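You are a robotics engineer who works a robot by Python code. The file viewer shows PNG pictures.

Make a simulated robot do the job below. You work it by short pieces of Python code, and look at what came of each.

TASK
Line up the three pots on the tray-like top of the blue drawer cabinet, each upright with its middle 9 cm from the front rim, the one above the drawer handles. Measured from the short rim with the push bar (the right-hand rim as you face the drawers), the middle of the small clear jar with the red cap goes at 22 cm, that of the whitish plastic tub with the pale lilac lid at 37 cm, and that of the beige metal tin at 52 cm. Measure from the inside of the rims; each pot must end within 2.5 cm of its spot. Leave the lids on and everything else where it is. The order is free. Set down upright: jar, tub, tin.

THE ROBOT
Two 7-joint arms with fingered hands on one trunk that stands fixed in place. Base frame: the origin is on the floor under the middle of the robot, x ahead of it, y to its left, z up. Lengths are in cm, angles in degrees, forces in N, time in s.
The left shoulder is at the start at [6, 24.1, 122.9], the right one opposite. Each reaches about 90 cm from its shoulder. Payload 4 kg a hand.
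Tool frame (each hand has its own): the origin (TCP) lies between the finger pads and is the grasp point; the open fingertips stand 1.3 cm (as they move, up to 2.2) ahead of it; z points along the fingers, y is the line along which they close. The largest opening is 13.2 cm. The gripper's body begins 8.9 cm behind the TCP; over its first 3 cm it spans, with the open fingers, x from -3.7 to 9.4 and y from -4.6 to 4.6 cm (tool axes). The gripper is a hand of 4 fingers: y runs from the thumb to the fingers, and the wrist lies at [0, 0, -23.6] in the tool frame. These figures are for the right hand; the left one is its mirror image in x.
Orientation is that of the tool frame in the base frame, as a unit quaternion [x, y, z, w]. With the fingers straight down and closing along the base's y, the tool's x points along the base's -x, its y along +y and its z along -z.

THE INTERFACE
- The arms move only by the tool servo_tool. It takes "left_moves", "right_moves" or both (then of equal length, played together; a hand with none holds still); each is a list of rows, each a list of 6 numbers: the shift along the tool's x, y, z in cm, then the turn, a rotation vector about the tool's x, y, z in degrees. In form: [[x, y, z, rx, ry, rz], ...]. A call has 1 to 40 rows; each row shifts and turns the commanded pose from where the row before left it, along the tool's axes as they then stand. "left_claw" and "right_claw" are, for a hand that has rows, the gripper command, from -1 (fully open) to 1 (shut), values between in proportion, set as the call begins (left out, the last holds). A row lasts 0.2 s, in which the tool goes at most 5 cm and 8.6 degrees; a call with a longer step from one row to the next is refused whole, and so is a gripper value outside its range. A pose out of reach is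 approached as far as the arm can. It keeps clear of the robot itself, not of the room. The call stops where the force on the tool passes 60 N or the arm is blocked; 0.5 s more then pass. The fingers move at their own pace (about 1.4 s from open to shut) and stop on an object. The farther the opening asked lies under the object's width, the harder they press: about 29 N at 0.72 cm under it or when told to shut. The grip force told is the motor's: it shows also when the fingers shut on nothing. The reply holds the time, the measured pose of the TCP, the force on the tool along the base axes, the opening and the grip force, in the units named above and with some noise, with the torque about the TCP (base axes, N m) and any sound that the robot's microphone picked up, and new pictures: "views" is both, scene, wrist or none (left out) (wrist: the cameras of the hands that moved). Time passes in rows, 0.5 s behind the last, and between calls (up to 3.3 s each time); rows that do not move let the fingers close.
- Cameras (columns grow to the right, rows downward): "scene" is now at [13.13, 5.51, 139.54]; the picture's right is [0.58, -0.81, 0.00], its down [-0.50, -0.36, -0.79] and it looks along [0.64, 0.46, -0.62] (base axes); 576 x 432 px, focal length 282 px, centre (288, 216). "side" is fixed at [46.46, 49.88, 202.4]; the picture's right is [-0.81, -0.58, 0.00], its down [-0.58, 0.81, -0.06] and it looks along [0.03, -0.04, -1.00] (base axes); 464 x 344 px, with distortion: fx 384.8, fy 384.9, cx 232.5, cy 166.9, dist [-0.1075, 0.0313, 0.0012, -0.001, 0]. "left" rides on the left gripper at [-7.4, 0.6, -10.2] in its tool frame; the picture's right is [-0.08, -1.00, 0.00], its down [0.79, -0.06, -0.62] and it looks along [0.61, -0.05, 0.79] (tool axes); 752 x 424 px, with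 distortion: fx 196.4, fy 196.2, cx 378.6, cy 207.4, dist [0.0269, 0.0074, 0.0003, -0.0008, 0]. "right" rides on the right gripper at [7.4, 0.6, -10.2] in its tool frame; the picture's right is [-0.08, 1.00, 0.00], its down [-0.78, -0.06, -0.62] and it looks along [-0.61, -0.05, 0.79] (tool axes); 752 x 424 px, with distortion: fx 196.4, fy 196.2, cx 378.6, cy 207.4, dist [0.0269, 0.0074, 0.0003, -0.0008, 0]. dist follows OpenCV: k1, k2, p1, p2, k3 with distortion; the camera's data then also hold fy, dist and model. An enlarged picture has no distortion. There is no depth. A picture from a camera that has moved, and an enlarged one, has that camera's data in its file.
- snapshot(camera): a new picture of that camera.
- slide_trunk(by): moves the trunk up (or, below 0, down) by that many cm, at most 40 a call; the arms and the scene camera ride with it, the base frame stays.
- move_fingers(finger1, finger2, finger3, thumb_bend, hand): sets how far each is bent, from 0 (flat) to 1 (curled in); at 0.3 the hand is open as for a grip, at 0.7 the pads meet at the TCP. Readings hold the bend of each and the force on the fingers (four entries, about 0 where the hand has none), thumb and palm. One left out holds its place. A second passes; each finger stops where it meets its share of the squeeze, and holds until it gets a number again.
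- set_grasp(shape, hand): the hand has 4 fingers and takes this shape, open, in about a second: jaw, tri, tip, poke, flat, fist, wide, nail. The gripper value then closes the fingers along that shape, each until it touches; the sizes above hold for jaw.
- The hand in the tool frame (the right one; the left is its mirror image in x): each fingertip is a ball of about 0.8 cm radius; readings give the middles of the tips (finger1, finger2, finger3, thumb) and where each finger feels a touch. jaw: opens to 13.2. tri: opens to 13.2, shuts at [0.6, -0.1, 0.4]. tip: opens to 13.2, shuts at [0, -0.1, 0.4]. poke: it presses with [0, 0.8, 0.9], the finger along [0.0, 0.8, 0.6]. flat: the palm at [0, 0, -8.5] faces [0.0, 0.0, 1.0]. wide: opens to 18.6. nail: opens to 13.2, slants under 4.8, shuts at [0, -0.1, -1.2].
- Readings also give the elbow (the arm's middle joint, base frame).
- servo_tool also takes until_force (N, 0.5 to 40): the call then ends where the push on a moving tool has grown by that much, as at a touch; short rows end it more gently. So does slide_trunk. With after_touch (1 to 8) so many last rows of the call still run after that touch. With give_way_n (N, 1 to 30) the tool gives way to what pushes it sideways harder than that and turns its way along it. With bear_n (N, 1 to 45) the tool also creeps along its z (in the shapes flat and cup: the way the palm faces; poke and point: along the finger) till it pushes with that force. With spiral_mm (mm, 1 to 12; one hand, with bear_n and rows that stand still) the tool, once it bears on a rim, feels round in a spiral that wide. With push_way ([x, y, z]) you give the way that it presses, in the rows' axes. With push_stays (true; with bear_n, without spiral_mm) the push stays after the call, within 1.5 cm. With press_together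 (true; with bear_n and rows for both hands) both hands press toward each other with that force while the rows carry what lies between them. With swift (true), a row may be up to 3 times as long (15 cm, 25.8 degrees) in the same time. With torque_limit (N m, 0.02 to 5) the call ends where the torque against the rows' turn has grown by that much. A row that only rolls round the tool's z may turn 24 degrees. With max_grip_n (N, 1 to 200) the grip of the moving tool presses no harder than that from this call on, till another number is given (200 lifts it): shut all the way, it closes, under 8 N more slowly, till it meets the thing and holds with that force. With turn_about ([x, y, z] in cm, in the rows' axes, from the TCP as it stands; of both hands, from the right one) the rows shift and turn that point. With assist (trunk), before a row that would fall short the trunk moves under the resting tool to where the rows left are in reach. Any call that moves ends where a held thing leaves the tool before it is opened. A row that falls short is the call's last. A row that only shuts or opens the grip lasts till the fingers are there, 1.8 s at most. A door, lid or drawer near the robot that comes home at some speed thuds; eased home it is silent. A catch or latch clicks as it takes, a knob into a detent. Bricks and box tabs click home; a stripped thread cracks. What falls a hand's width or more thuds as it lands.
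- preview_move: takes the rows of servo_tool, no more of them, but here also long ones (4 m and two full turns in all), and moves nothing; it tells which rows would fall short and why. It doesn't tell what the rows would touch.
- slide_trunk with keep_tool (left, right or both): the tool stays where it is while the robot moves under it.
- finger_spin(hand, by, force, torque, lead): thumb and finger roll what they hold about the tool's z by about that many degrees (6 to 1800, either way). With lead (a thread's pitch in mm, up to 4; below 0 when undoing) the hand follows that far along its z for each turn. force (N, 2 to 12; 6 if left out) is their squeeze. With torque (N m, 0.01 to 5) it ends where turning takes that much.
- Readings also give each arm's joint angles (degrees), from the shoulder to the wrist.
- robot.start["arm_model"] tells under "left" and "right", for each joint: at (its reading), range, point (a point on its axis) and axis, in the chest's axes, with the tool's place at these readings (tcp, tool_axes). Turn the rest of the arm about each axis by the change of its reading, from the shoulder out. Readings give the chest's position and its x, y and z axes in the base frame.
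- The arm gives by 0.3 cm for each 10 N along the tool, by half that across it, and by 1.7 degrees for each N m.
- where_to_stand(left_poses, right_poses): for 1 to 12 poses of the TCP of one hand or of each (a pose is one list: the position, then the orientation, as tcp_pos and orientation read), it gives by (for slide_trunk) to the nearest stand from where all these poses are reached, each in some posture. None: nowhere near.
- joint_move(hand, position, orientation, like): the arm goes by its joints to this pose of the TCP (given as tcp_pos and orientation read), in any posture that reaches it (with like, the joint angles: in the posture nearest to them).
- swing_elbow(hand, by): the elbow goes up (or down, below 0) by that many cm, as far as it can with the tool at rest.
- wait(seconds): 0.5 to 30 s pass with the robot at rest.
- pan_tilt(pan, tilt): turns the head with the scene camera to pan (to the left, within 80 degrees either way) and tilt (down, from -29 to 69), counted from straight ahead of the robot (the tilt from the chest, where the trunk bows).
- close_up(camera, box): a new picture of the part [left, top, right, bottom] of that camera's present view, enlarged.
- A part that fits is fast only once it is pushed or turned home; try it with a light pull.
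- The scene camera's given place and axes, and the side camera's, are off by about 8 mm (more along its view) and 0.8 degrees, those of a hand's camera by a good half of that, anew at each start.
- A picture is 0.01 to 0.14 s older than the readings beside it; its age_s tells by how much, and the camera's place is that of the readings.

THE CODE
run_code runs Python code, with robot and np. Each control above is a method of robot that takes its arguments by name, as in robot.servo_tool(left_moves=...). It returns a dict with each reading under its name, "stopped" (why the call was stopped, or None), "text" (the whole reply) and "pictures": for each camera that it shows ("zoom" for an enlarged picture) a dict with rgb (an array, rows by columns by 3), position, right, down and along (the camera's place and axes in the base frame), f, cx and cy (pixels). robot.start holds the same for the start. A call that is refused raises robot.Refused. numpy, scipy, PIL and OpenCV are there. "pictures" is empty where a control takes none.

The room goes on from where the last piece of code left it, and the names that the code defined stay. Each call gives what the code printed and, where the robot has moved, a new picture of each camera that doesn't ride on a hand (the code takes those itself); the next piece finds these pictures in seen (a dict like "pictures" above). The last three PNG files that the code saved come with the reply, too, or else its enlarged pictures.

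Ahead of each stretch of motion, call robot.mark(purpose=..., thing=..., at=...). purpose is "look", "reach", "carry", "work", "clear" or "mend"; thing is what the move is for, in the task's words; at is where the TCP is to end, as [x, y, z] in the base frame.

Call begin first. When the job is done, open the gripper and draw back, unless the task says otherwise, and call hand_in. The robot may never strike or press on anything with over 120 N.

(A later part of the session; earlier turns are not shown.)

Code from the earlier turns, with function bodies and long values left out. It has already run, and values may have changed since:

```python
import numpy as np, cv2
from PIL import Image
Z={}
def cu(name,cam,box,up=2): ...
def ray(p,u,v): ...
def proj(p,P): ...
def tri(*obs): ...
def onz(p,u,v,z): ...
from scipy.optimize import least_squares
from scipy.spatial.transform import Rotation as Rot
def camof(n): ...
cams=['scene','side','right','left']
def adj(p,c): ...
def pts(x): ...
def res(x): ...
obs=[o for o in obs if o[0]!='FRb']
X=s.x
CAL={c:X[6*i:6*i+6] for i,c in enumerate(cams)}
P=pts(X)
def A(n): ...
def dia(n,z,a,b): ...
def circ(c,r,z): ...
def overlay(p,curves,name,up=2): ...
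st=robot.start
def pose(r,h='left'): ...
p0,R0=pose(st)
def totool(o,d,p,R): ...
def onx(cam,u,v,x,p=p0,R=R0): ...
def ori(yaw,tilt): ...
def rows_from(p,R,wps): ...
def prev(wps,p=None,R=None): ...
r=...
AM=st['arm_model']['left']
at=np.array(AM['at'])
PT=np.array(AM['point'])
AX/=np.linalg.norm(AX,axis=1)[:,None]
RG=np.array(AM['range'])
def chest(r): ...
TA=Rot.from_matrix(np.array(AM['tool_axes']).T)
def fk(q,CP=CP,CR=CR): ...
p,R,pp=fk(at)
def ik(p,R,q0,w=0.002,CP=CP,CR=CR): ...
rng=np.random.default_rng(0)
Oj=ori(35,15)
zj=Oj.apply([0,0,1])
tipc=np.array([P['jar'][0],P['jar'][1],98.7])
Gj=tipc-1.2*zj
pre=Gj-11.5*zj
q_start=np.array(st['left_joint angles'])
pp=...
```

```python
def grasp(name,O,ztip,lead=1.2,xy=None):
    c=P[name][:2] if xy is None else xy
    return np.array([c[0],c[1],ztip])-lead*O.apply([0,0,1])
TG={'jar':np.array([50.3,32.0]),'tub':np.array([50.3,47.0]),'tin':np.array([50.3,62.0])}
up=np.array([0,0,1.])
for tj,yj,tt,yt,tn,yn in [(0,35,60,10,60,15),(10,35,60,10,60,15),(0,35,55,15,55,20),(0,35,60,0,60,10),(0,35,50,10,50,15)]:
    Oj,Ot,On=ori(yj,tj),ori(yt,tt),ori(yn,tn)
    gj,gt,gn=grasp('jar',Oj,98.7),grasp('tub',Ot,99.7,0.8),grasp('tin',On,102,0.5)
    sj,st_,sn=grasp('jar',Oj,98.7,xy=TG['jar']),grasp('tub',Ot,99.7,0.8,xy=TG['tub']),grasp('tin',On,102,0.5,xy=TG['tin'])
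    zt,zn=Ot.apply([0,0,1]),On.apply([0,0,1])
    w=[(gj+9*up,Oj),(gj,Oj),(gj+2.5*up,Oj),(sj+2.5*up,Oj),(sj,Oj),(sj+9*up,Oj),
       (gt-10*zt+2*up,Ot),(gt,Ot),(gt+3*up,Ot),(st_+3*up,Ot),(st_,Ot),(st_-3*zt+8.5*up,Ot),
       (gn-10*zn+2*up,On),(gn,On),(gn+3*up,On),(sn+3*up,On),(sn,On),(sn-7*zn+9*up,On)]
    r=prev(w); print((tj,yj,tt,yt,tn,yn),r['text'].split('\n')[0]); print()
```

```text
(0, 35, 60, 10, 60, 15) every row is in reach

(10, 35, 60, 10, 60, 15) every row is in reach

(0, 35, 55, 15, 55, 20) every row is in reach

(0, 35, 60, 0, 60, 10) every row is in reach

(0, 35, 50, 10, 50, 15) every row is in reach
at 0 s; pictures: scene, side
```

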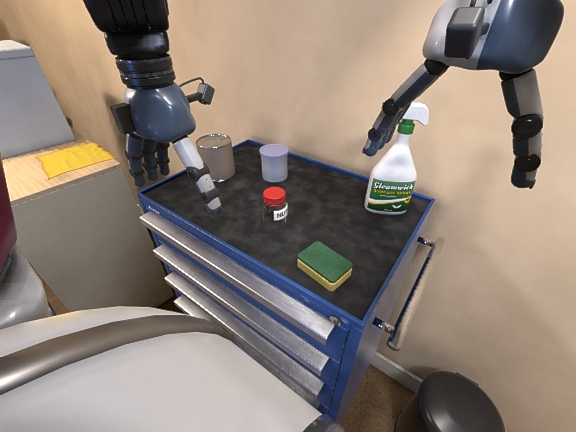

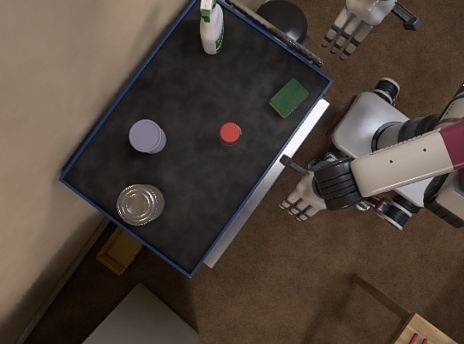

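```python
from scipy.spatial.transform import Slerp
from scipy.ndimage import gaussian_filter1d
def plan(p,R,wps,vmax=4.0,wmax=7.5,blend=2.0,ramp=2):
    """smooth rows through waypoints (rounded corners, eased ends)"""
    Ps=[np.array(p,float)]+[np.array(w[0],float) for w in wps]; Rs=Rot.concatenate([R]+[w[1] for w in wps])
    T=[0]
    for i in range(len(wps)):
        T.append(T[-1]+max(np.linalg.norm(Ps[i+1]-Ps[i])/vmax,np.degrees((Rs[i].inv()*Rs[i+1]).magnitude())/wmax,1e-3))
    T=np.array(T);N=600;t=np.linspace(0,T[-1],N)
    XX=np.stack([np.interp(t,T,[q[k] for q in Ps]) for k in range(3)],1)
    RV=(R.inv()*Slerp(T,Rs)(np.clip(t,0,T[-1]))).as_rotvec()
    Y=np.c_[XX,RV]
    if len(wps)>1 and blend>0:
        sg=blend/vmax/T[-1]*N; pad=min(int(4*sg)+1,N-1)
        Yp=np.r_[2*Y[0]-Y[pad:0:-1],Y,2*Y[-1]-Y[-2:-pad-2:-1]]
        Y=gaussian_filter1d(Yp,sg,axis=0,mode='nearest')[pad:pad+N]
    n=2
    while True:
        v=np.array([min(1,(i+0.7)/(ramp+0.7),(n-1-i+0.5)/(ramp+0.5)) for i in range(n)])
        if v.sum()>=T[-1]:break
        n+=1
    ss=np.cumsum(v)/v.sum()*T[-1]
    path=[]
    for s_ in ss:
        y=np.array([np.interp(s_,t,Y[:,k]) for k in range(6)]); path.append((y[:3],R*Rot.from_rotvec(y[3:])))
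    path[-1]=(Ps[-1],Rs[len(wps)])
    return path
CMD=[p0.copy(),R0]
def show(r):
    print({k:r[k] for k in ['stopped','time_s','left_tcp_pos','left_orientation','left_ft_force','left_moment','left_width','left_gripper_force','left_finger forces','left_joint angles','left_elbow','chest position'] if k in r})
def go(wps,claw=None,views='none',vmax=4.0,wmax=7.5,blend=2.0,ramp=2,pre=0,post=0,**kw):
    global last
    path=plan(CMD[0],CMD[1],wps,vmax,wmax,blend,ramp)
    rows=[[0]*6]*pre+rows_from(CMD[0],CMD[1],path)+[[0]*6]*post
    a=dict(left_moves=rows,**kw)
    if claw is not None:a['left_claw']=float(claw)
    if views!='none':a['views']=views
    r=robot.servo_tool(**a); last=r
    pm,Rm=pose(r)
    if r['stopped'] is None: CMD[0],CMD[1]=path[-1]
    else: CMD[0],CMD[1]=pm,Rm
    print('rows',len(rows),'err',(pm-path[-1][0]).round(2),np.degrees((Rm*path[-1][1].inv()).as_rotvec()).round(1)); show(r)
    return r
def claw(w): return 1-2*w/13.2
Oj=ori(35,0); gj=grasp('jar',Oj,98.7); print(gj)
robot.mark(purpose='reach',thing='small clear jar with the red cap',at=[float(v) for v in gj.round(1)])
r=go([(gj+[-4,0,12],ori(30,0)),(gj+7.5*up,Oj)],claw=claw(9.4),views='wrist')
print(r['text'])
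def handcal(p,r,h='left'):
    c=CAL[h]; _,Rs=pose(st,h); _,Rn=pose(r,h); D=Rn*Rs.inv()
    return adj(p,np.r_[D.apply(c[:3]),D.apply(c[3:])])
pl=handcal(r['pictures']['left'],r)
zs=95.6
overlay(pl,[circ(P['jar'],2.55,P['jar'][2]),circ(P['jar'],2.9,zs),np.array([P['FR'],P['FR']*.5+P['FL']*.5,P['FL']])],'o1')
```

```text
[54.72548692 39.09566467 99.9       ]
rows 9 err [-0.04  0.11 -0.06] [-0.1 -0.1  0.2]
{'stopped': None, 'time_s': 2.2, 'left_tcp_pos': [54.69, 39.21, 107.34], 'left_orientation': [-0.302, 0.953, -0.001, 0.001], 'left_ft_force': [0.3, 0.0, 0.1], 'left_moment': [-0.02, 0.01, 0.02], 'left_width': 9.19, 'left_gripper_force': 0.0, 'left_finger forces': [0.0, 0.1, 0.0, 0.1, 0.0, 0.0], 'left_joint angles': [134.1, -10.5, -40.1, 88.6, 40.8, -61.5, 79.5], 'left_elbow': [33.03, 19.91, 143.61], 'chest position': [3.98, 0.16, 123.02]}
time_s: 2.2
left_tcp_pos: [54.69, 39.21, 107.34]
left_orientation: [-0.302, 0.953, -0.001, 0.001]
left_ft_force: [0.3, 0.0, 0.1]
left_moment: [-0.02, 0.01, 0.02]
left_width: 9.19
left_gripper_force: 0.0
left_shape: jaw
left_bend: [0.41, 0.41, 0.41, 0.43]
left_finger forces: [0.0, 0.1, 0.0, 0.1, 0.0, 0.0]
left_fingertips: [[-2.26, 5.48, 0.4], [-0.02, 5.53, 0.53], [2.28, 5.49, 0.55], [0.07, -5.56, 0.4]]
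left_joint angles: [134.1, -10.5, -40.1, 88.6, 40.8, -61.5, 79.5]
left_elbow: [33.03, 19.91, 143.61]
right_tcp_pos: [45.51, 7.17, 126.29]
right_orientation: [0.0, 1.0, -0.001, 0.0]
right_ft_force: [-0.6, 0.4, 0.3]
right_moment: [0.0, 0.0, 0.01]
right_width: 13.18
right_gripper_force: 0.1
right_shape: jaw
right_bend: [0.3, 0.3, 0.3, 0.3]
right_finger forces: [0.1, 0.1, 0.0, 0.0, 0.0, 0.0]
right_fingertips: [[2.36, 7.4, 0.54], [0.06, 7.33, 0.45], [-2.33, 7.41, 0.45], [-0.1, -7.54, 0.44]]
right_joint angles: [150.6, -7.3, 52.9, 71.4, -20.9, -83.5, -37.3]
right_elbow: [25.48, -17.5, 150.75]
left joints allow a turn about the tool's z of: [320.0, -70.0]
trunk travel left (down, up): [-24.1, 11.0]
chest position: [3.98, 0.16, 123.02]
chest axes: [[0.9992, 0.0, -0.0393], [0.0, 1.0, 0.0], [0.0393, 0.0, 0.9992]]
head pan, tilt: [35.7, 38.1]
at 2 s; pictures: scene, side, o1.png
```

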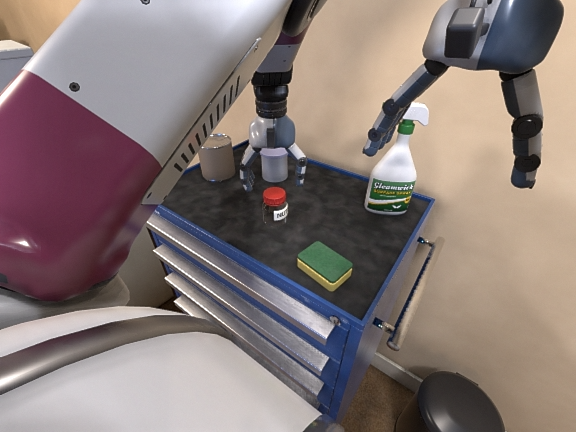

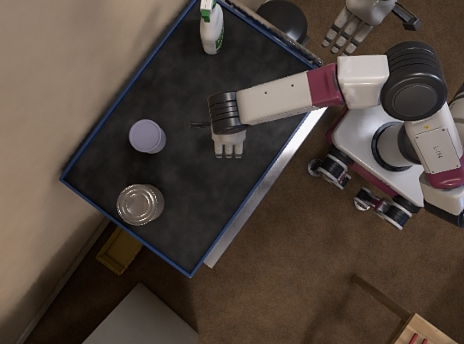

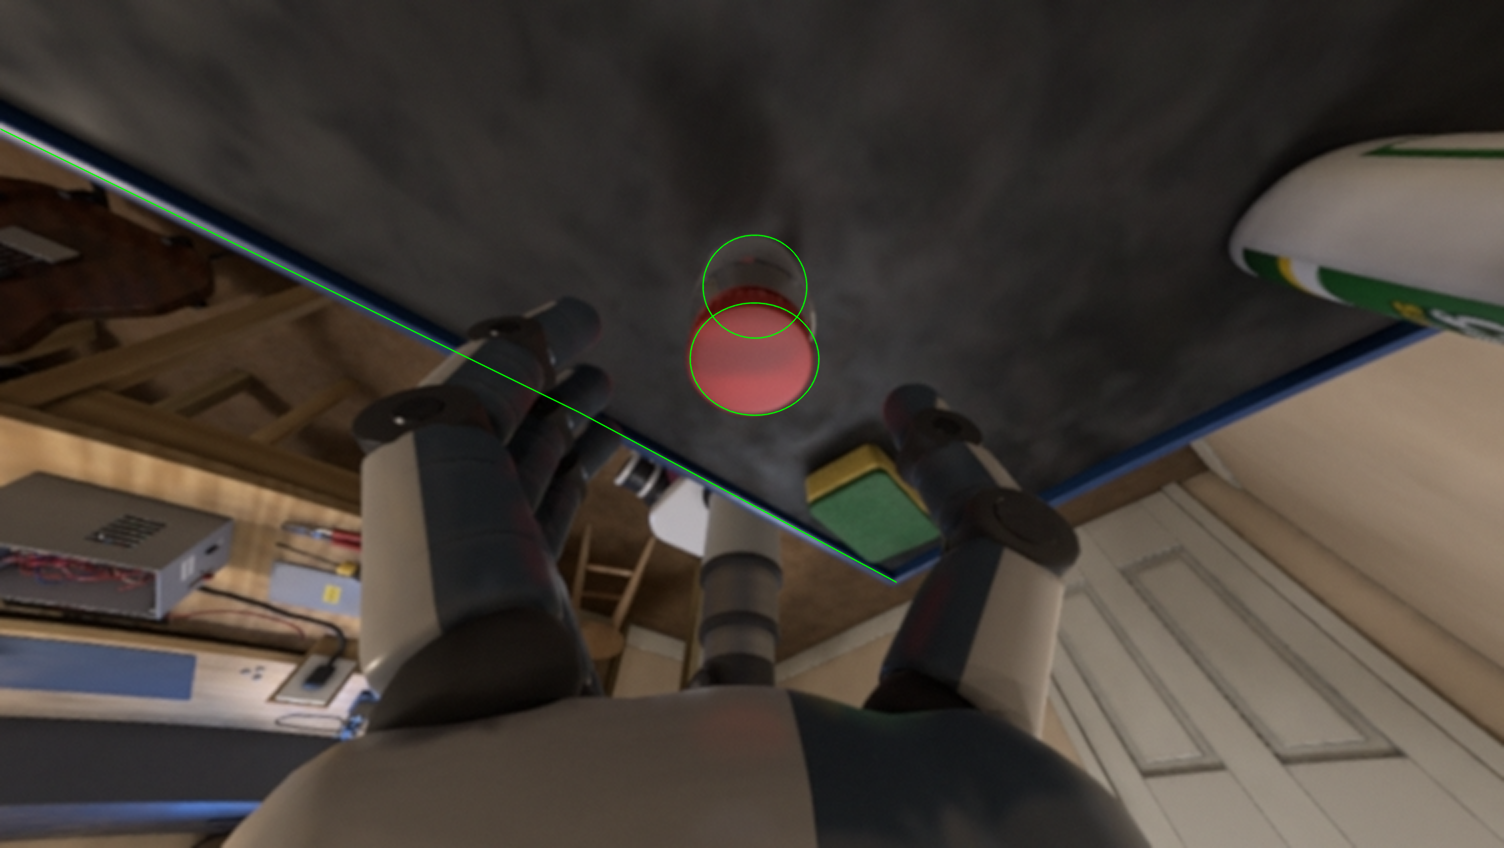

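```python
gj=grasp('jar',Oj,98.7,0.5)
robot.mark(purpose='reach',thing='small clear jar with the red cap',at=[float(v) for v in gj.round(1)])
r=go([(gj,Oj)],vmax=2.5)
def grip(c,n=1,**kw):
    global last
    r=robot.servo_tool(left_moves=[[0]*6]*n,left_claw=float(c),**kw); last=r; show(r); print(r['left_fingertips'],r['left_bend'])
    print([l for l in r['text'].split('\n') if 'touch' in l or 'sound' in l or 'hear' in l])
    return r
r=grip(1,max_grip_n=16,views='wrist')
print(r['text'])
Image.fromarray(r['pictures']['left']['rgb']).save('w.png')
cu('sc_g','scene',[226,160,322,232],up=1);
```

```text
rows 6 err [ 0.08 -0.01 -0.06] [ 0.1 -0.2  0.2]
{'stopped': None, 'time_s': 3.9, 'left_tcp_pos': [54.81, 39.09, 99.14], 'left_orientation': [-0.302, 0.953, 0.0, 0.002], 'left_ft_force': [0.1, 0.8, -0.4], 'left_moment': [0.0, 0.02, -0.01], 'left_width': 9.19, 'left_gripper_force': 0.2, 'left_finger forces': [0.1, 0.0, 0.1, 0.0, 0.1, 0.0], 'left_joint angles': [127.3, -7.9, -36.0, 90.2, 44.1, -51.7, 77.2], 'left_elbow': [35.63, 21.08, 140.66], 'chest position': [3.98, 0.16, 123.02]}
{'stopped': None, 'time_s': 6.2, 'left_tcp_pos': [54.8, 39.12, 99.17], 'left_orientation': [-0.303, 0.953, 0.0, 0.002], 'left_ft_force': [-0.6, 0.5, -0.5], 'left_moment': [-0.04, 0.03, 0.01], 'left_width': 5.19, 'left_gripper_force': 0.0, 'left_finger forces': [0.0, 0.1, 0.7, 0.0, 0.7, 0.0], 'left_joint angles': [127.4, -8.0, -36.0, 90.2, 44.1, -51.7, 77.2], 'left_elbow': [35.62, 21.23, 140.69], 'chest position': [4.0, 0.16, 123.02]}
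[[-2.35, 2.62, 0.53], [0.0, 3.4, 0.58], [2.28, 2.68, 0.56], [-0.01, -4.17, 0.34]] [0.59, 0.54, 0.59, 0.51]
['left_touch: [-, -, [1.82, 2.12, 0.71], [0.17, -3.29, 0.34]]']
time_s: 6.2
left_tcp_pos: [54.8, 39.12, 99.17]
left_orientation: [-0.303, 0.953, 0.0, 0.002]
left_ft_force: [-0.6, 0.5, -0.5]
left_mean force: [0.0, 0.09, 0.01]
left_moment: [-0.04, 0.03, 0.01]
left_width: 5.19
left_gripper_force: 0.0
left_shape: jaw
left_bend: [0.59, 0.54, 0.59, 0.51]
left_finger forces: [0.0, 0.1, 0.7, 0.0, 0.7, 0.0]
left_fingertips: [[-2.35, 2.62, 0.53], [0.0, 3.4, 0.58], [2.28, 2.68, 0.56], [-0.01, -4.17, 0.34]]
left_touch: [-, -, [1.82, 2.12, 0.71], [0.17, -3.29, 0.34]]
left_joint angles: [127.4, -8.0, -36.0, 90.2, 44.1, -51.7, 77.2]
left_elbow: [35.62, 21.23, 140.69]
right_tcp_pos: [45.52, 7.18, 126.28]
right_orientation: [0.0, 1.0, -0.001, 0.0]
right_ft_force: [-0.5, 0.3, 0.4]
right_mean force: [-0.14, 0.14, -0.15]
right_moment: [-0.02, -0.02, 0.02]
right_width: 13.18
right_gripper_force: 0.2
right_shape: jaw
right_bend: [0.3, 0.3, 0.3, 0.3]
right_finger forces: [0.0, 0.0, 0.0, 0.0, 0.0, 0.0]
right_fingertips: [[2.36, 7.4, 0.54], [0.06, 7.33, 0.45], [-2.33, 7.41, 0.45], [-0.1, -7.54, 0.44]]
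right_joint angles: [150.6, -7.3, 52.9, 71.4, -20.9, -83.5, -37.3]
right_elbow: [25.48, -17.5, 150.75]
left joints allow a turn about the tool's z of: [320.0, -90.0]
trunk travel left (down, up): [-24.1, 11.0]
chest position: [4.0, 0.16, 123.02]
chest axes: [[0.9992, 0.0, -0.0394], [0.0, 1.0, 0.0], [0.0394, 0.0, 0.9992]]
head pan, tilt: [35.7, 38.1]
sc_g {'position': array([ 13.12,   5.51, 139.57]), 'along': array([ 0.6389,  0.4587, -0.6176]), 'f': 1692.6, 'cx': 372.0, 'cy': 336.0, 'rgb': (432, 576, 3)}
at 6 s; pictures: scene, side, w.png, sc_g.png
```

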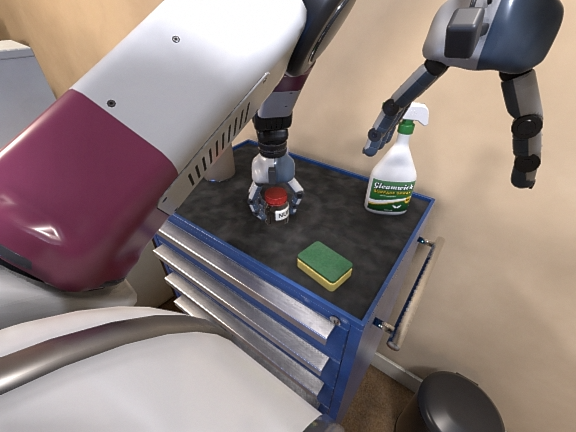

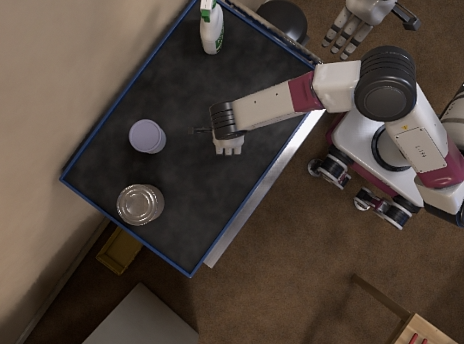

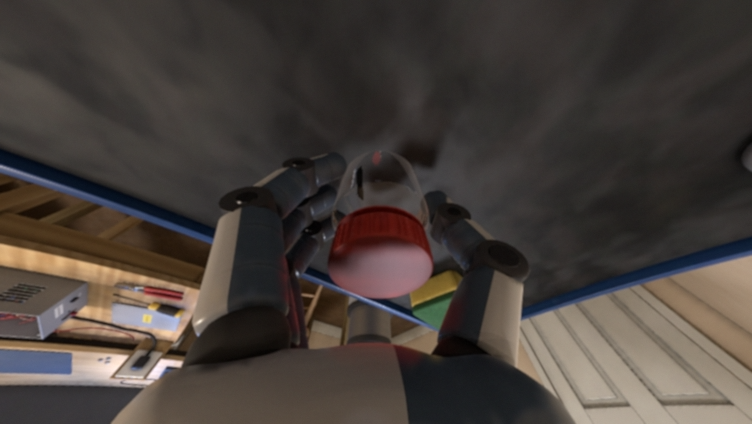

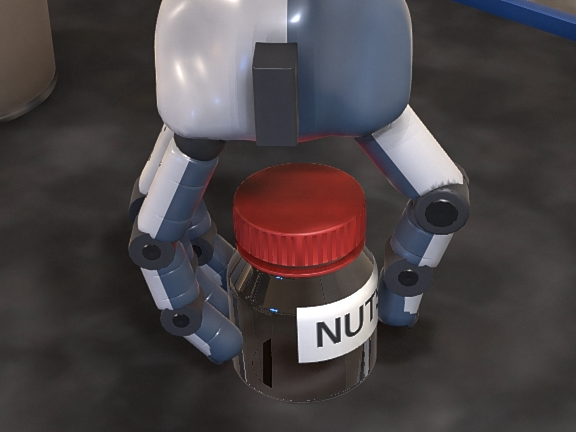

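```python
r=robot.wait(seconds=0.5); show(r); print(r['left_fingertips'], r.get('left_touch'))
```

```text
{'stopped': None, 'time_s': 6.7, 'left_tcp_pos': [54.81, 39.11, 99.18], 'left_orientation': [-0.303, 0.953, 0.0, 0.002], 'left_ft_force': [-0.7, 0.8, -0.2], 'left_moment': [-0.01, -0.01, -0.01], 'left_width': 5.03, 'left_gripper_force': 8.5, 'left_finger forces': [1.2, 0.1, 0.2, 0.0, 1.0, 0.0], 'left_joint angles': [127.4, -8.0, -36.0, 90.2, 44.1, -51.7, 77.2], 'left_elbow': [35.62, 21.23, 140.69], 'chest position': [3.99, 0.16, 123.02]}
[[-2.34, 1.94, 0.51], [-0.05, 3.3, 0.59], [2.31, 2.72, 0.47], [0.06, -4.22, 0.42]] [[-1.85, 1.49, 0.6], None, None, [0.15, -3.44, 0.35]]
at 7 s; pictures: scene, side
```

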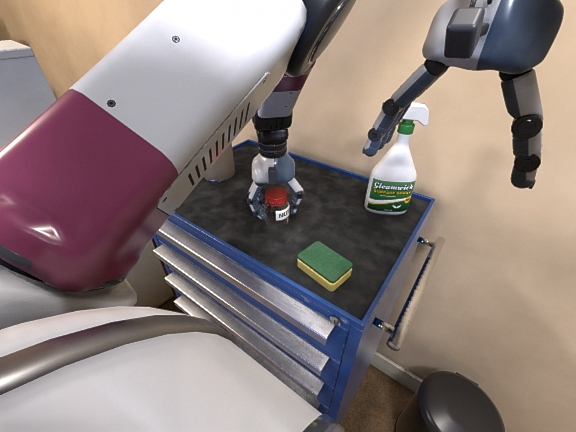

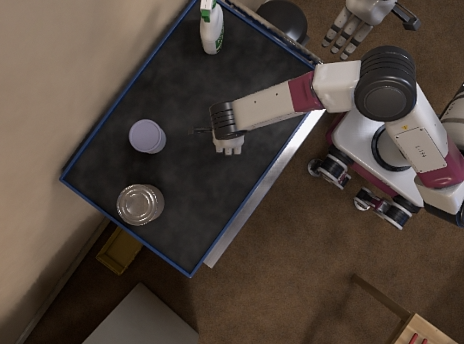

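```python
r=robot.wait(seconds=0.8); show(r); print(r['left_fingertips'], r.get('left_touch'))
```

```text
{'stopped': None, 'time_s': 7.5, 'left_tcp_pos': [54.8, 39.11, 99.17], 'left_orientation': [-0.303, 0.953, 0.0, 0.002], 'left_ft_force': [0.0, -0.3, 0.0], 'left_moment': [0.01, 0.03, 0.01], 'left_width': 4.7, 'left_gripper_force': 15.7, 'left_finger forces': [4.7, 5.4, 5.3, 0.1, 15.1, 0.1], 'left_joint angles': [127.4, -7.9, -36.0, 90.2, 44.1, -51.8, 77.2], 'left_elbow': [35.62, 21.23, 140.69], 'chest position': [3.99, 0.16, 123.02]}
[[-2.37, 1.81, 0.44], [0.03, 3.21, 0.48], [2.3, 2.5, 0.44], [-0.04, -3.88, 0.32]] [[-1.83, 1.5, 0.46], [0.11, 2.65, 0.55], [1.92, 2.1, 0.51], [0.09, -3.29, 0.29]]
at 7 s; pictures: scene, side
```

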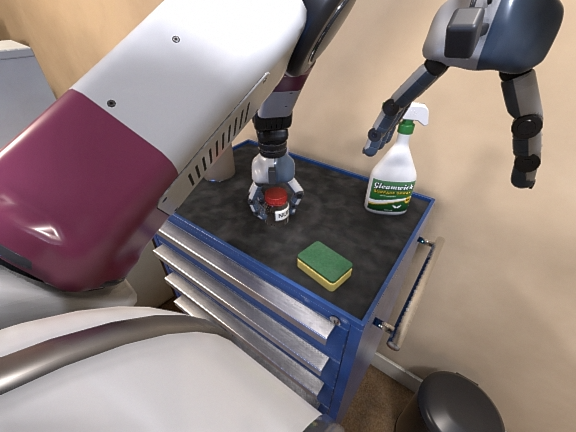

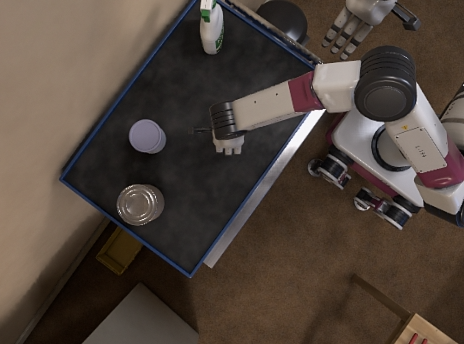

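```python
sj=np.array([50.43,32.5,gj[2]])
robot.mark(purpose='carry',thing='small clear jar with the red cap',at=[float(v) for v in sj.round(1)])
r=go([(gj+2.8*up,Oj),(sj+2.8*up,Oj),(sj+0.7*up,Oj)],vmax=2.0,blend=1.0)
print(r['left_fingertips'])
if r['stopped'] is None and r['left_gripper_force']>10:
    r=go([(sj-0.5*up,Oj)],vmax=0.3,ramp=0,until_force=2.5,views='wrist')
    print(r['left_fingertips'])
    Image.fromarray(r['pictures']['left']['rgb']).save('w.png')
cu('sc_g','scene',[240,170,360,260],up=1);
```

```text
rows 9 err [0.   0.28 0.  ] [ 0.1 -0.2  0. ]
{'stopped': None, 'time_s': 9.7, 'left_tcp_pos': [50.43, 32.78, 99.9], 'left_orientation': [-0.301, 0.954, 0.0, 0.002], 'left_ft_force': [0.5, -0.1, -0.7], 'left_moment': [0.0, 0.02, 0.0], 'left_width': 4.69, 'left_gripper_force': 15.8, 'left_finger forces': [5.1, 5.3, 5.4, 0.0, 14.9, 0.0], 'left_joint angles': [137.0, -12.9, -26.7, 104.7, 41.7, -43.8, 81.2], 'left_elbow': [31.75, 18.05, 144.53], 'chest position': [4.0, 0.15, 123.0]}
[[-2.37, 1.81, 0.44], [0.03, 3.21, 0.48], [2.3, 2.5, 0.44], [-0.04, -3.88, 0.32]]
rows 5 err [-0.01  0.14  0.44] [ 0.1 -0.2  0.2]
{'stopped': "stopped in row 5 (left hand): the force on the tool changed by as much as was asked; the commanded pose now lies on the row's line, as far along as the tool got", 'time_s': 11.2, 'left_tcp_pos': [50.42, 32.64, 99.14], 'left_orientation': [-0.302, 0.953, 0.0, 0.002], 'left_ft_force': [0.6, -0.2, -0.5], 'left_moment': [0.0, -0.01, -0.01], 'left_width': 4.68, 'left_gripper_force': 16.1, 'left_finger forces': [4.8, 5.5, 6.4, 0.0, 15.7, 0.0], 'left_joint angles': [136.2, -12.7, -26.2, 104.8, 42.1, -42.8, 81.1], 'left_elbow': [32.15, 17.83, 144.43], 'chest position': [3.99, 0.15, 123.0]}
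[[-2.37, 1.81, 0.44], [0.01, 3.2, 0.48], [2.3, 2.5, 0.44], [-0.04, -3.88, 0.32]]
sc_g {'position': array([ 13.12,   5.5 , 139.54]), 'along': array([ 0.6389,  0.4587, -0.6175]), 'f': 1354.0, 'cx': 230.4, 'cy': 220.8, 'rgb': (432, 576, 3)}
at 11 s; pictures: scene, side, w.png, sc_g.png
```

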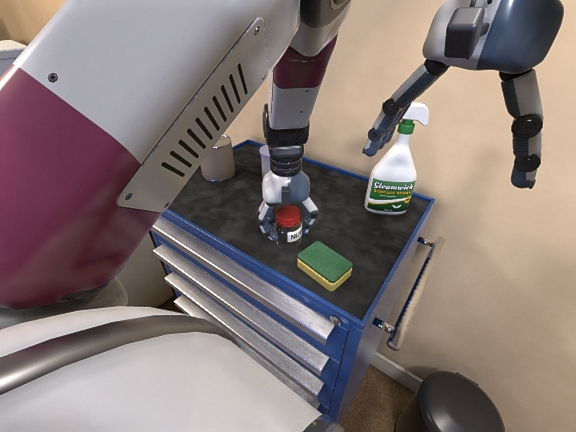

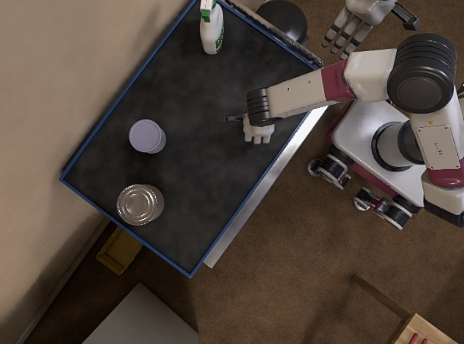

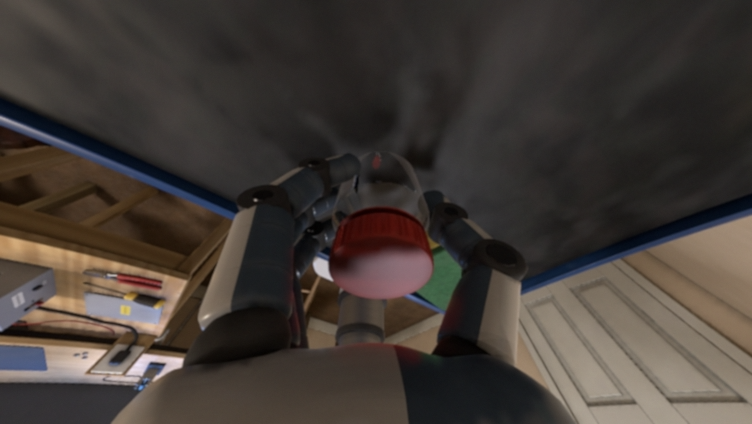

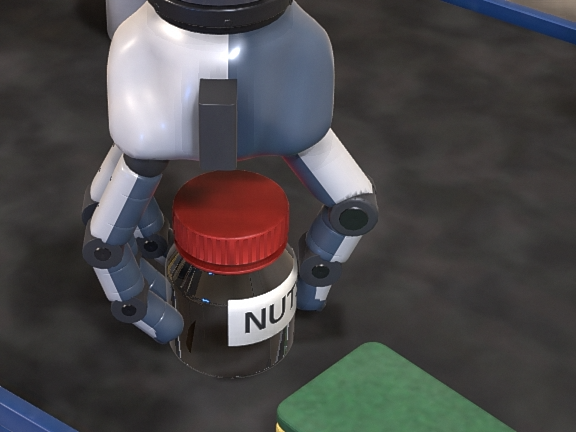

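```python
def simpath(path,q):
    out=[]
    for p_,R_ in path:
        q,e=ik(p_,R_,q,w=0.01); out.append(np.r_[q,fk(q)[2][3],e])
    return np.array(out)
qn=np.array(last['left_joint angles'])
for tt,yt,tn,yn in [(55,10,55,20),(55,25,55,30),(50,20,50,30)]:
    Ot,On=ori(yt,tt),ori(yn,tn)
    gt,gn=grasp('tub',Ot,99.9,0.2),grasp('tin',On,102,0.0)
    st_,sn=grasp('tub',Ot,99.9,0.2,xy=TG['tub']),grasp('tin',On,102,0.0,xy=TG['tin'])
    zt,zn=Ot.apply([0,0,1]),On.apply([0,0,1])
    w=[(CMD[0]+9*up,Oj),(gt-9*zt+1.5*up,Ot),(gt,Ot),(gt+3*up,Ot),(st_+3*up,Ot),(st_,Ot),(st_-3*zt+8.5*up,Ot),
       (gn-10*zn+2*up,On),(gn,On),(gn+3*up,On),(sn+3*up,On),(sn,On),(sn-7*zn+9*up,On)]
    r=prev(w,CMD[0],CMD[1]); print((tt,yt,tn,yn),r['text'].split('\n')[0])
    path=plan(CMD[0],CMD[1],w,blend=0.1)
    print(simpath(path,qn)[::3].round(0))
```

```text
(55, 10, 55, 20) every row is in reach
[[137. -13. -27. 105.  42. -44.  82.  32.  18. 145.   0.]
 [145. -15. -30. 104.  38. -50.  81.  28.  17. 148.   0.]
 [149.  -0. -24. 108.  41. -20.  61.  27.  25. 150.   0.]
 [152.  31. -11. 107.  24.  10.  45.  23.  43. 146.   0.]
 [135.  46.   5.  91.   8.  15.  42.  26.  49. 137.   0.]
 [140.  48.   2.  98.   7.  19.  41.  24.  50. 138.   0.]
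 [161.  54. -16. 124.   1.  32.  40.  16.  52. 140.   0.]
 [170.  49. -27. 134.  -7.  36.  49.  13.  51. 144.   0.]
 [169.  29. -36. 129. -32.  28.  88.  15.  43. 151.   0.]
 [166.  40. -34. 108. -36.  16.  91.  16.  48. 146.   0.]
 [143.  49. -16.  86. -37.  12.  92.  22.  51. 138.   0.]
 [156.  44. -30. 102. -35.  20.  91.  19.  49. 143.   0.]
 [164.  40. -40. 117. -35.  29.  89.  16.  48. 146.   0.]
 [170.  21. -51. 124. -58.  30. 121.  15.  39. 153.   0.]]
(55, 25, 55, 30) every row is in reach
[[137. -13. -27. 105.  42. -44.  82.  32.  18. 145.   0.]
 [145. -16. -30. 103.  38. -50.  82.  28.  17. 148.   0.]
 [146.  -7. -26. 108.  43. -20.  69.  28.  21. 149.   0.]
 [146.  17. -13. 108.  29.  17.  62.  28.  35. 147.   0.]
 [130.  27.  -5.  90.  19.  23.  63.  32.  40. 139.   0.]
 [138.  29.  -7. 103.  16.  29.  63.  29.  41. 142.   0.]
 [151.  34. -14. 128.   9.  45.  64.  23.  44. 145.   0.]
 [158.  33. -18. 138.   8.  48.  65.  20.  44. 148.   0.]
 [168.  30. -26. 131.   9.  33.  63.  16.  42. 150.   0.]
 [162.  37. -28. 110.   6.  21.  61.  18.  46. 147.   0.]
 [140.  45. -14.  87.   4.  17.  62.  24.  49. 138.   0.]
 [156.  44. -25. 106.   2.  24.  61.  19.  49. 143.   0.]
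 [166.  44. -34. 120.  -2.  31.  62.  15.  49. 145.   0.]
 [170.  18. -45. 128. -28.  25. 102.  15.  37. 154.   0.]]
(50, 20, 50, 30) every row is in reach
[[137. -13. -27. 105.  42. -44.  82.  32.  18. 145.   0.]
 [145. -15. -30. 103.  38. -50.  82.  28.  17. 148.   0.]
 [146.  -3. -26. 105.  42. -21.  65.  28.  24. 149.   0.]
 [147.  25. -12. 103.  26.  12.  53.  26.  39. 146.   0.]
 [128.  30.  -3.  82.  22.  11.  53.  32.  41. 138.   0.]
 [144.  34.  -8. 107.  17.  23.  52.  26.  44. 143.   0.]
 [160.  40. -18. 132.  10.  38.  53.  19.  47. 146.   0.]
 [170.  31. -23. 137.  12.  32.  56.  15.  43. 150.   0.]
 [166.  27. -29. 122.   1.  19.  70.  17.  41. 151.   0.]
 [154.  34. -27.  99.   2.  10.  71.  21.  45. 146.   0.]
 [140.  39. -19.  83.   2.   6.  72.  26.  46. 141.   0.]
 [159.  38. -31. 112.  -2.  20.  70.  19.  47. 146.   0.]
 [169.  33. -37. 121.  -3.  20.  70.  15.  44. 150.   0.]
 [170.  15. -45. 125. -45.  17. 122.  15.  35. 154.   0.]]
at 11 s; pictures: scene, side
```

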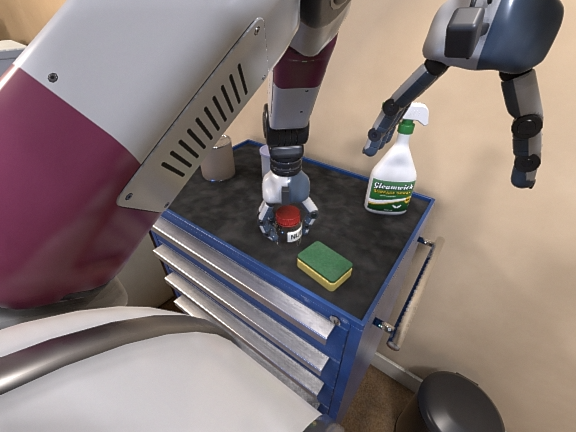

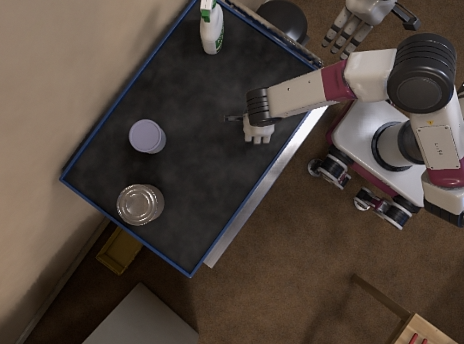

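```python
Ot=ori(25,55); zt=Ot.apply([0,0,1]); gt=grasp('tub',Ot,99.9,0.2)
top=CMD[0]+8*up
robot.mark(purpose='clear',thing='small clear jar with the red cap',at=[float(v) for v in top.round(1)])
r=grip(claw(8.8))
if r['left_width']>8:
    r=go([(top,Oj)],vmax=3.0,ramp=1)
    robot.mark(purpose='reach',thing='whitish plastic tub with the pale lilac lid',at=[float(v) for v in gt.round(1)])
    r=go([(gt-9*zt+1.0*up,Ot)],claw=claw(12.0),views='wrist')
    pl=handcal(r['pictures']['left'],r)
    overlay(pl,[circ(P['tub'],4.2,P['tub'][2]),circ(P['tub'],3.8,zs),circ(P['tin'],5.1,P['tin'][2]),circ(P['tin'],5.1,zs)],'o1')
```

```text
{'stopped': None, 'time_s': 12.8, 'left_tcp_pos': [50.43, 32.64, 99.14], 'left_orientation': [-0.302, 0.953, -0.001, 0.002], 'left_ft_force': [1.3, 0.0, 0.0], 'left_moment': [0.01, -0.02, -0.02], 'left_width': 8.6, 'left_gripper_force': 0.1, 'left_finger forces': [0.0, 0.0, 0.1, 0.0, 0.0, 0.0], 'left_joint angles': [136.3, -12.6, -26.2, 104.8, 42.1, -42.8, 81.0], 'left_elbow': [32.15, 17.83, 144.43], 'chest position': [4.0, 0.16, 123.0]}
[[-2.22, 5.2, 0.52], [0.03, 5.21, 0.5], [2.32, 5.14, 0.51], [-0.06, -5.4, 0.29]] [0.44, 0.44, 0.43, 0.44]
[]
rows 4 err [ 0.09 -0.07  0.01] [0.2 0.2 0.2]
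{'stopped': None, 'time_s': 14.1, 'left_tcp_pos': [50.51, 32.57, 107.15], 'left_orientation': [-0.302, 0.953, 0.002, -0.001], 'left_ft_force': [-0.3, 0.2, 0.6], 'left_moment': [-0.02, 0.02, -0.01], 'left_width': 8.6, 'left_gripper_force': 0.1, 'left_finger forces': [0.1, 0.0, 0.0, 0.0, 0.0, 0.0], 'left_joint angles': [145.8, -11.7, -25.5, 102.6, 30.8, -51.4, 89.6], 'left_elbow': [28.49, 18.19, 148.38], 'chest position': [3.99, 0.15, 123.02]}
rows 10 err [0.02 0.23 0.01] [-0.1  0.4 -0. ]
{'stopped': None, 'time_s': 16.4, 'left_tcp_pos': [64.84, 49.68, 106.19], 'left_orientation': [-0.192, 0.868, 0.1, 0.448], 'left_ft_force': [-0.5, 0.0, 0.2], 'left_moment': [0.0, 0.0, 0.0], 'left_width': 11.9, 'left_gripper_force': 0.0, 'left_finger forces': [0.0, 0.0, 0.0, 0.1, 0.0, 0.0], 'left_joint angles': [142.8, 24.5, -9.9, 105.2, 18.5, 25.8, 64.1], 'left_elbow': [28.14, 38.87, 144.69], 'chest position': [3.99, 0.19, 123.02]}
at 16 s; pictures: scene, side, o1.png
```

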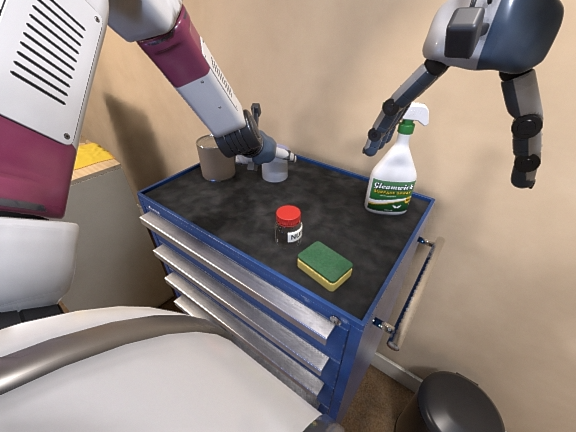

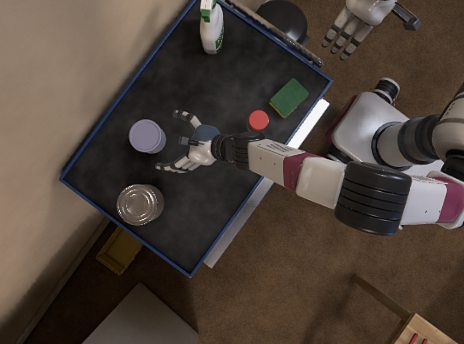

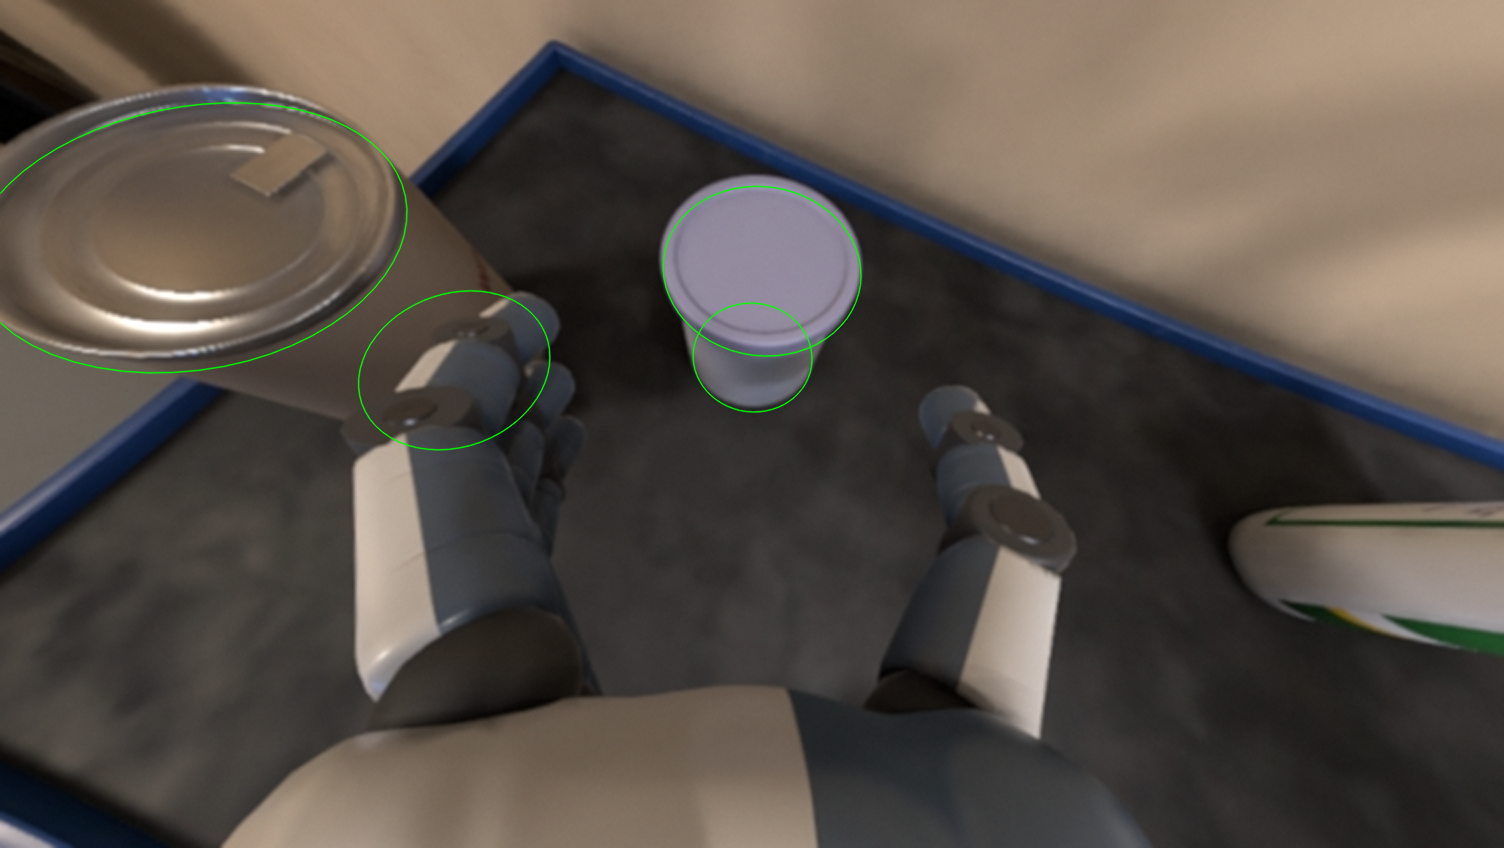

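```python
r_tub=last
Z['l_t']=last['pictures']['left']
cu('l_t2','left',[220,10,470,220],up=2)
```

```text
l_t2 {'position': array([ 61.06,  48.41, 118.  ]), 'along': array([ 0.2792,  0.0782, -0.957 ]), 'f': 405.2, 'cx': 442.2, 'cy': 394.6, 'rgb': (421, 752, 3)}
at 16 s; pictures: l_t2.png
```

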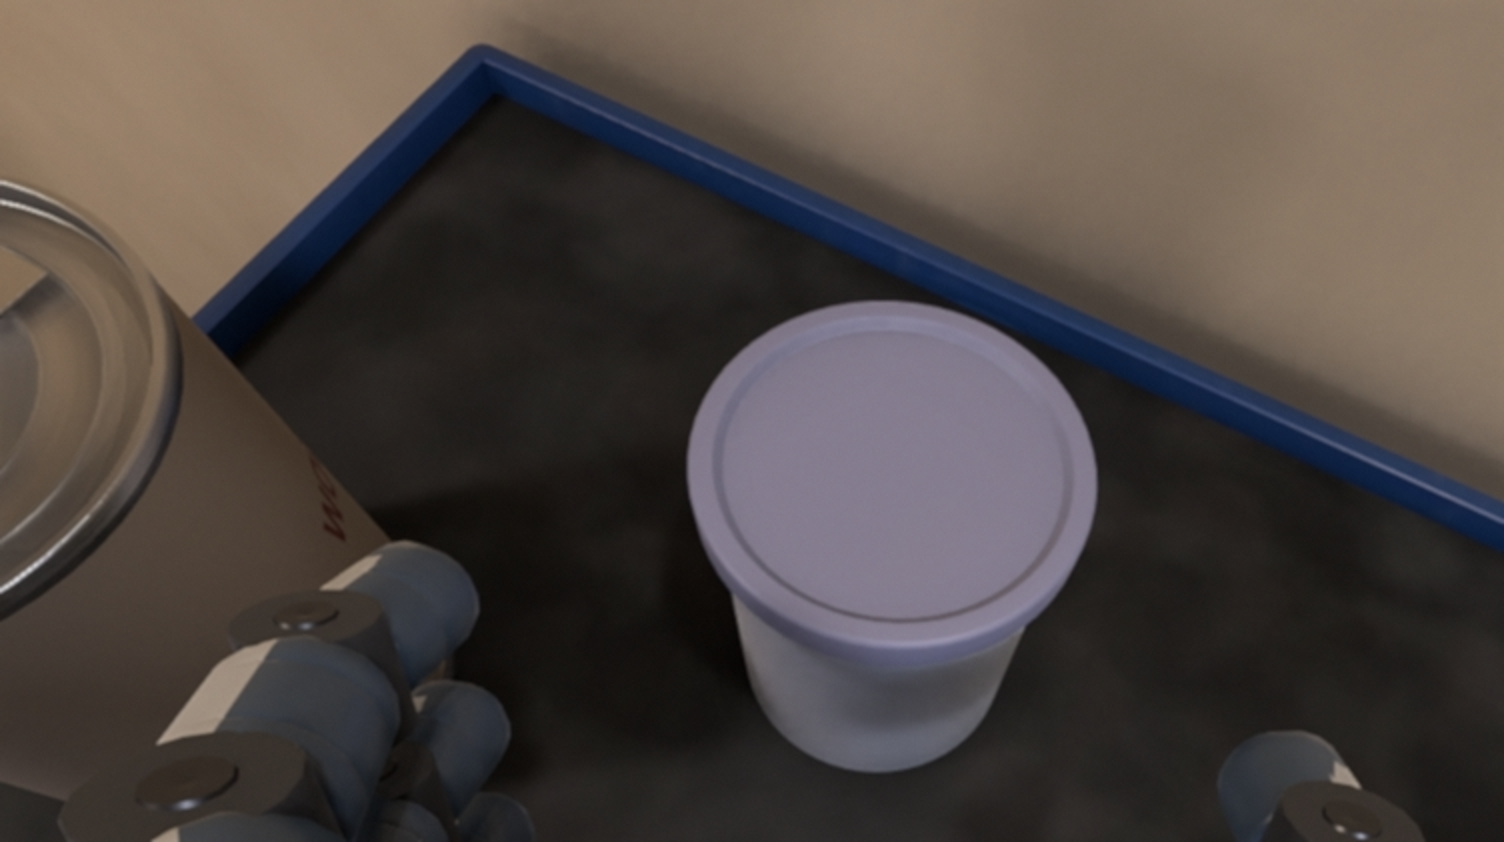

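```python
HR={'l_t':r_tub,'l_t2':r_tub}
def camadj(im,c):
    if im in HR:
        D=pose(HR[im])[1]*R0.inv(); c=np.r_[D.apply(c[:3]),D.apply(c[3:])]
    return adj(Z[im],c)
def res(x):
    P=pts(x);r=[]
    for n,im,u,v in obs:
        c=x[6*cams.index(camof(im)):][:6]
        o,d=ray(camadj(im,c),u,v)
        e=np.cross(d,P[n]-o); r+=list(e/0.1)
    for i,c in enumerate(cams):
        s=0.5 if i<2 else 0.28
        r+=list(x[6*i:6*i+6]/s)
    return np.array(r)
obs+=[('BL','l_t2',484/2,61/2),('BLb','l_t2',497/2,93/2),('tub','l_t2',893/2,462/2),('tab','l_t',136,98),('tab2','l_t',115.5,88.5)]
s=least_squares(res,X); X=s.x; CAL={c:X[6*i:6*i+6] for i,c in enumerate(cams)}
print(s.cost)
for c in cams:print(c,CAL[c].round(2))
print(X[24:31].round(3),np.degrees(X[27]))
P=pts(X)
for k,v in P.items():print(k,np.round(v,2))
pl=camadj('l_t',CAL['left'])
zs=P['BLb'][2]
overlay(pl,[circ(P['tub'],4.2,P['tub'][2]),circ(P['tub'],3.8,zs),circ(P['tin'],5.1,P['tin'][2]),circ(P['tin'],5.1,zs)],'o1')
```

```text
18.13724798919354
scene [-0.63 -1.02  0.35  0.08 -0.04  0.48]
side [-0.07  0.09 -0.21  0.28  0.41  0.19]
right [-0.59  0.41  0.33  0.02  0.21  0.13]
left [ 0.58  0.08  0.19  0.05 -0.26 -0.06]
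[41.19  10.129 96.849 -0.001 66.157 44.171  1.046] -0.0435723753185685
FR [41.19 10.13 96.85]
FL [41.24 76.29 96.85]
BL [85.41 76.25 96.85]
BR [85.36 10.1  96.85]
BLb [85.41 76.25 95.8 ]
FRb [41.19 10.13 95.8 ]
jar [ 54.64  39.22 103.97]
tub [ 71.58  52.78 104.62]
tin [ 62.44  67.74 106.67]
tab [ 63.78  66.99 106.63]
tab2 [ 63.79  68.33 106.66]
hR [37.07 14.2  92.63]
hL [37.07 72.19 92.65]
N [ 52.25  37.51 100.87]
N2 [52.29 37.61 98.14]
at 16 s; pictures: o1.png
```

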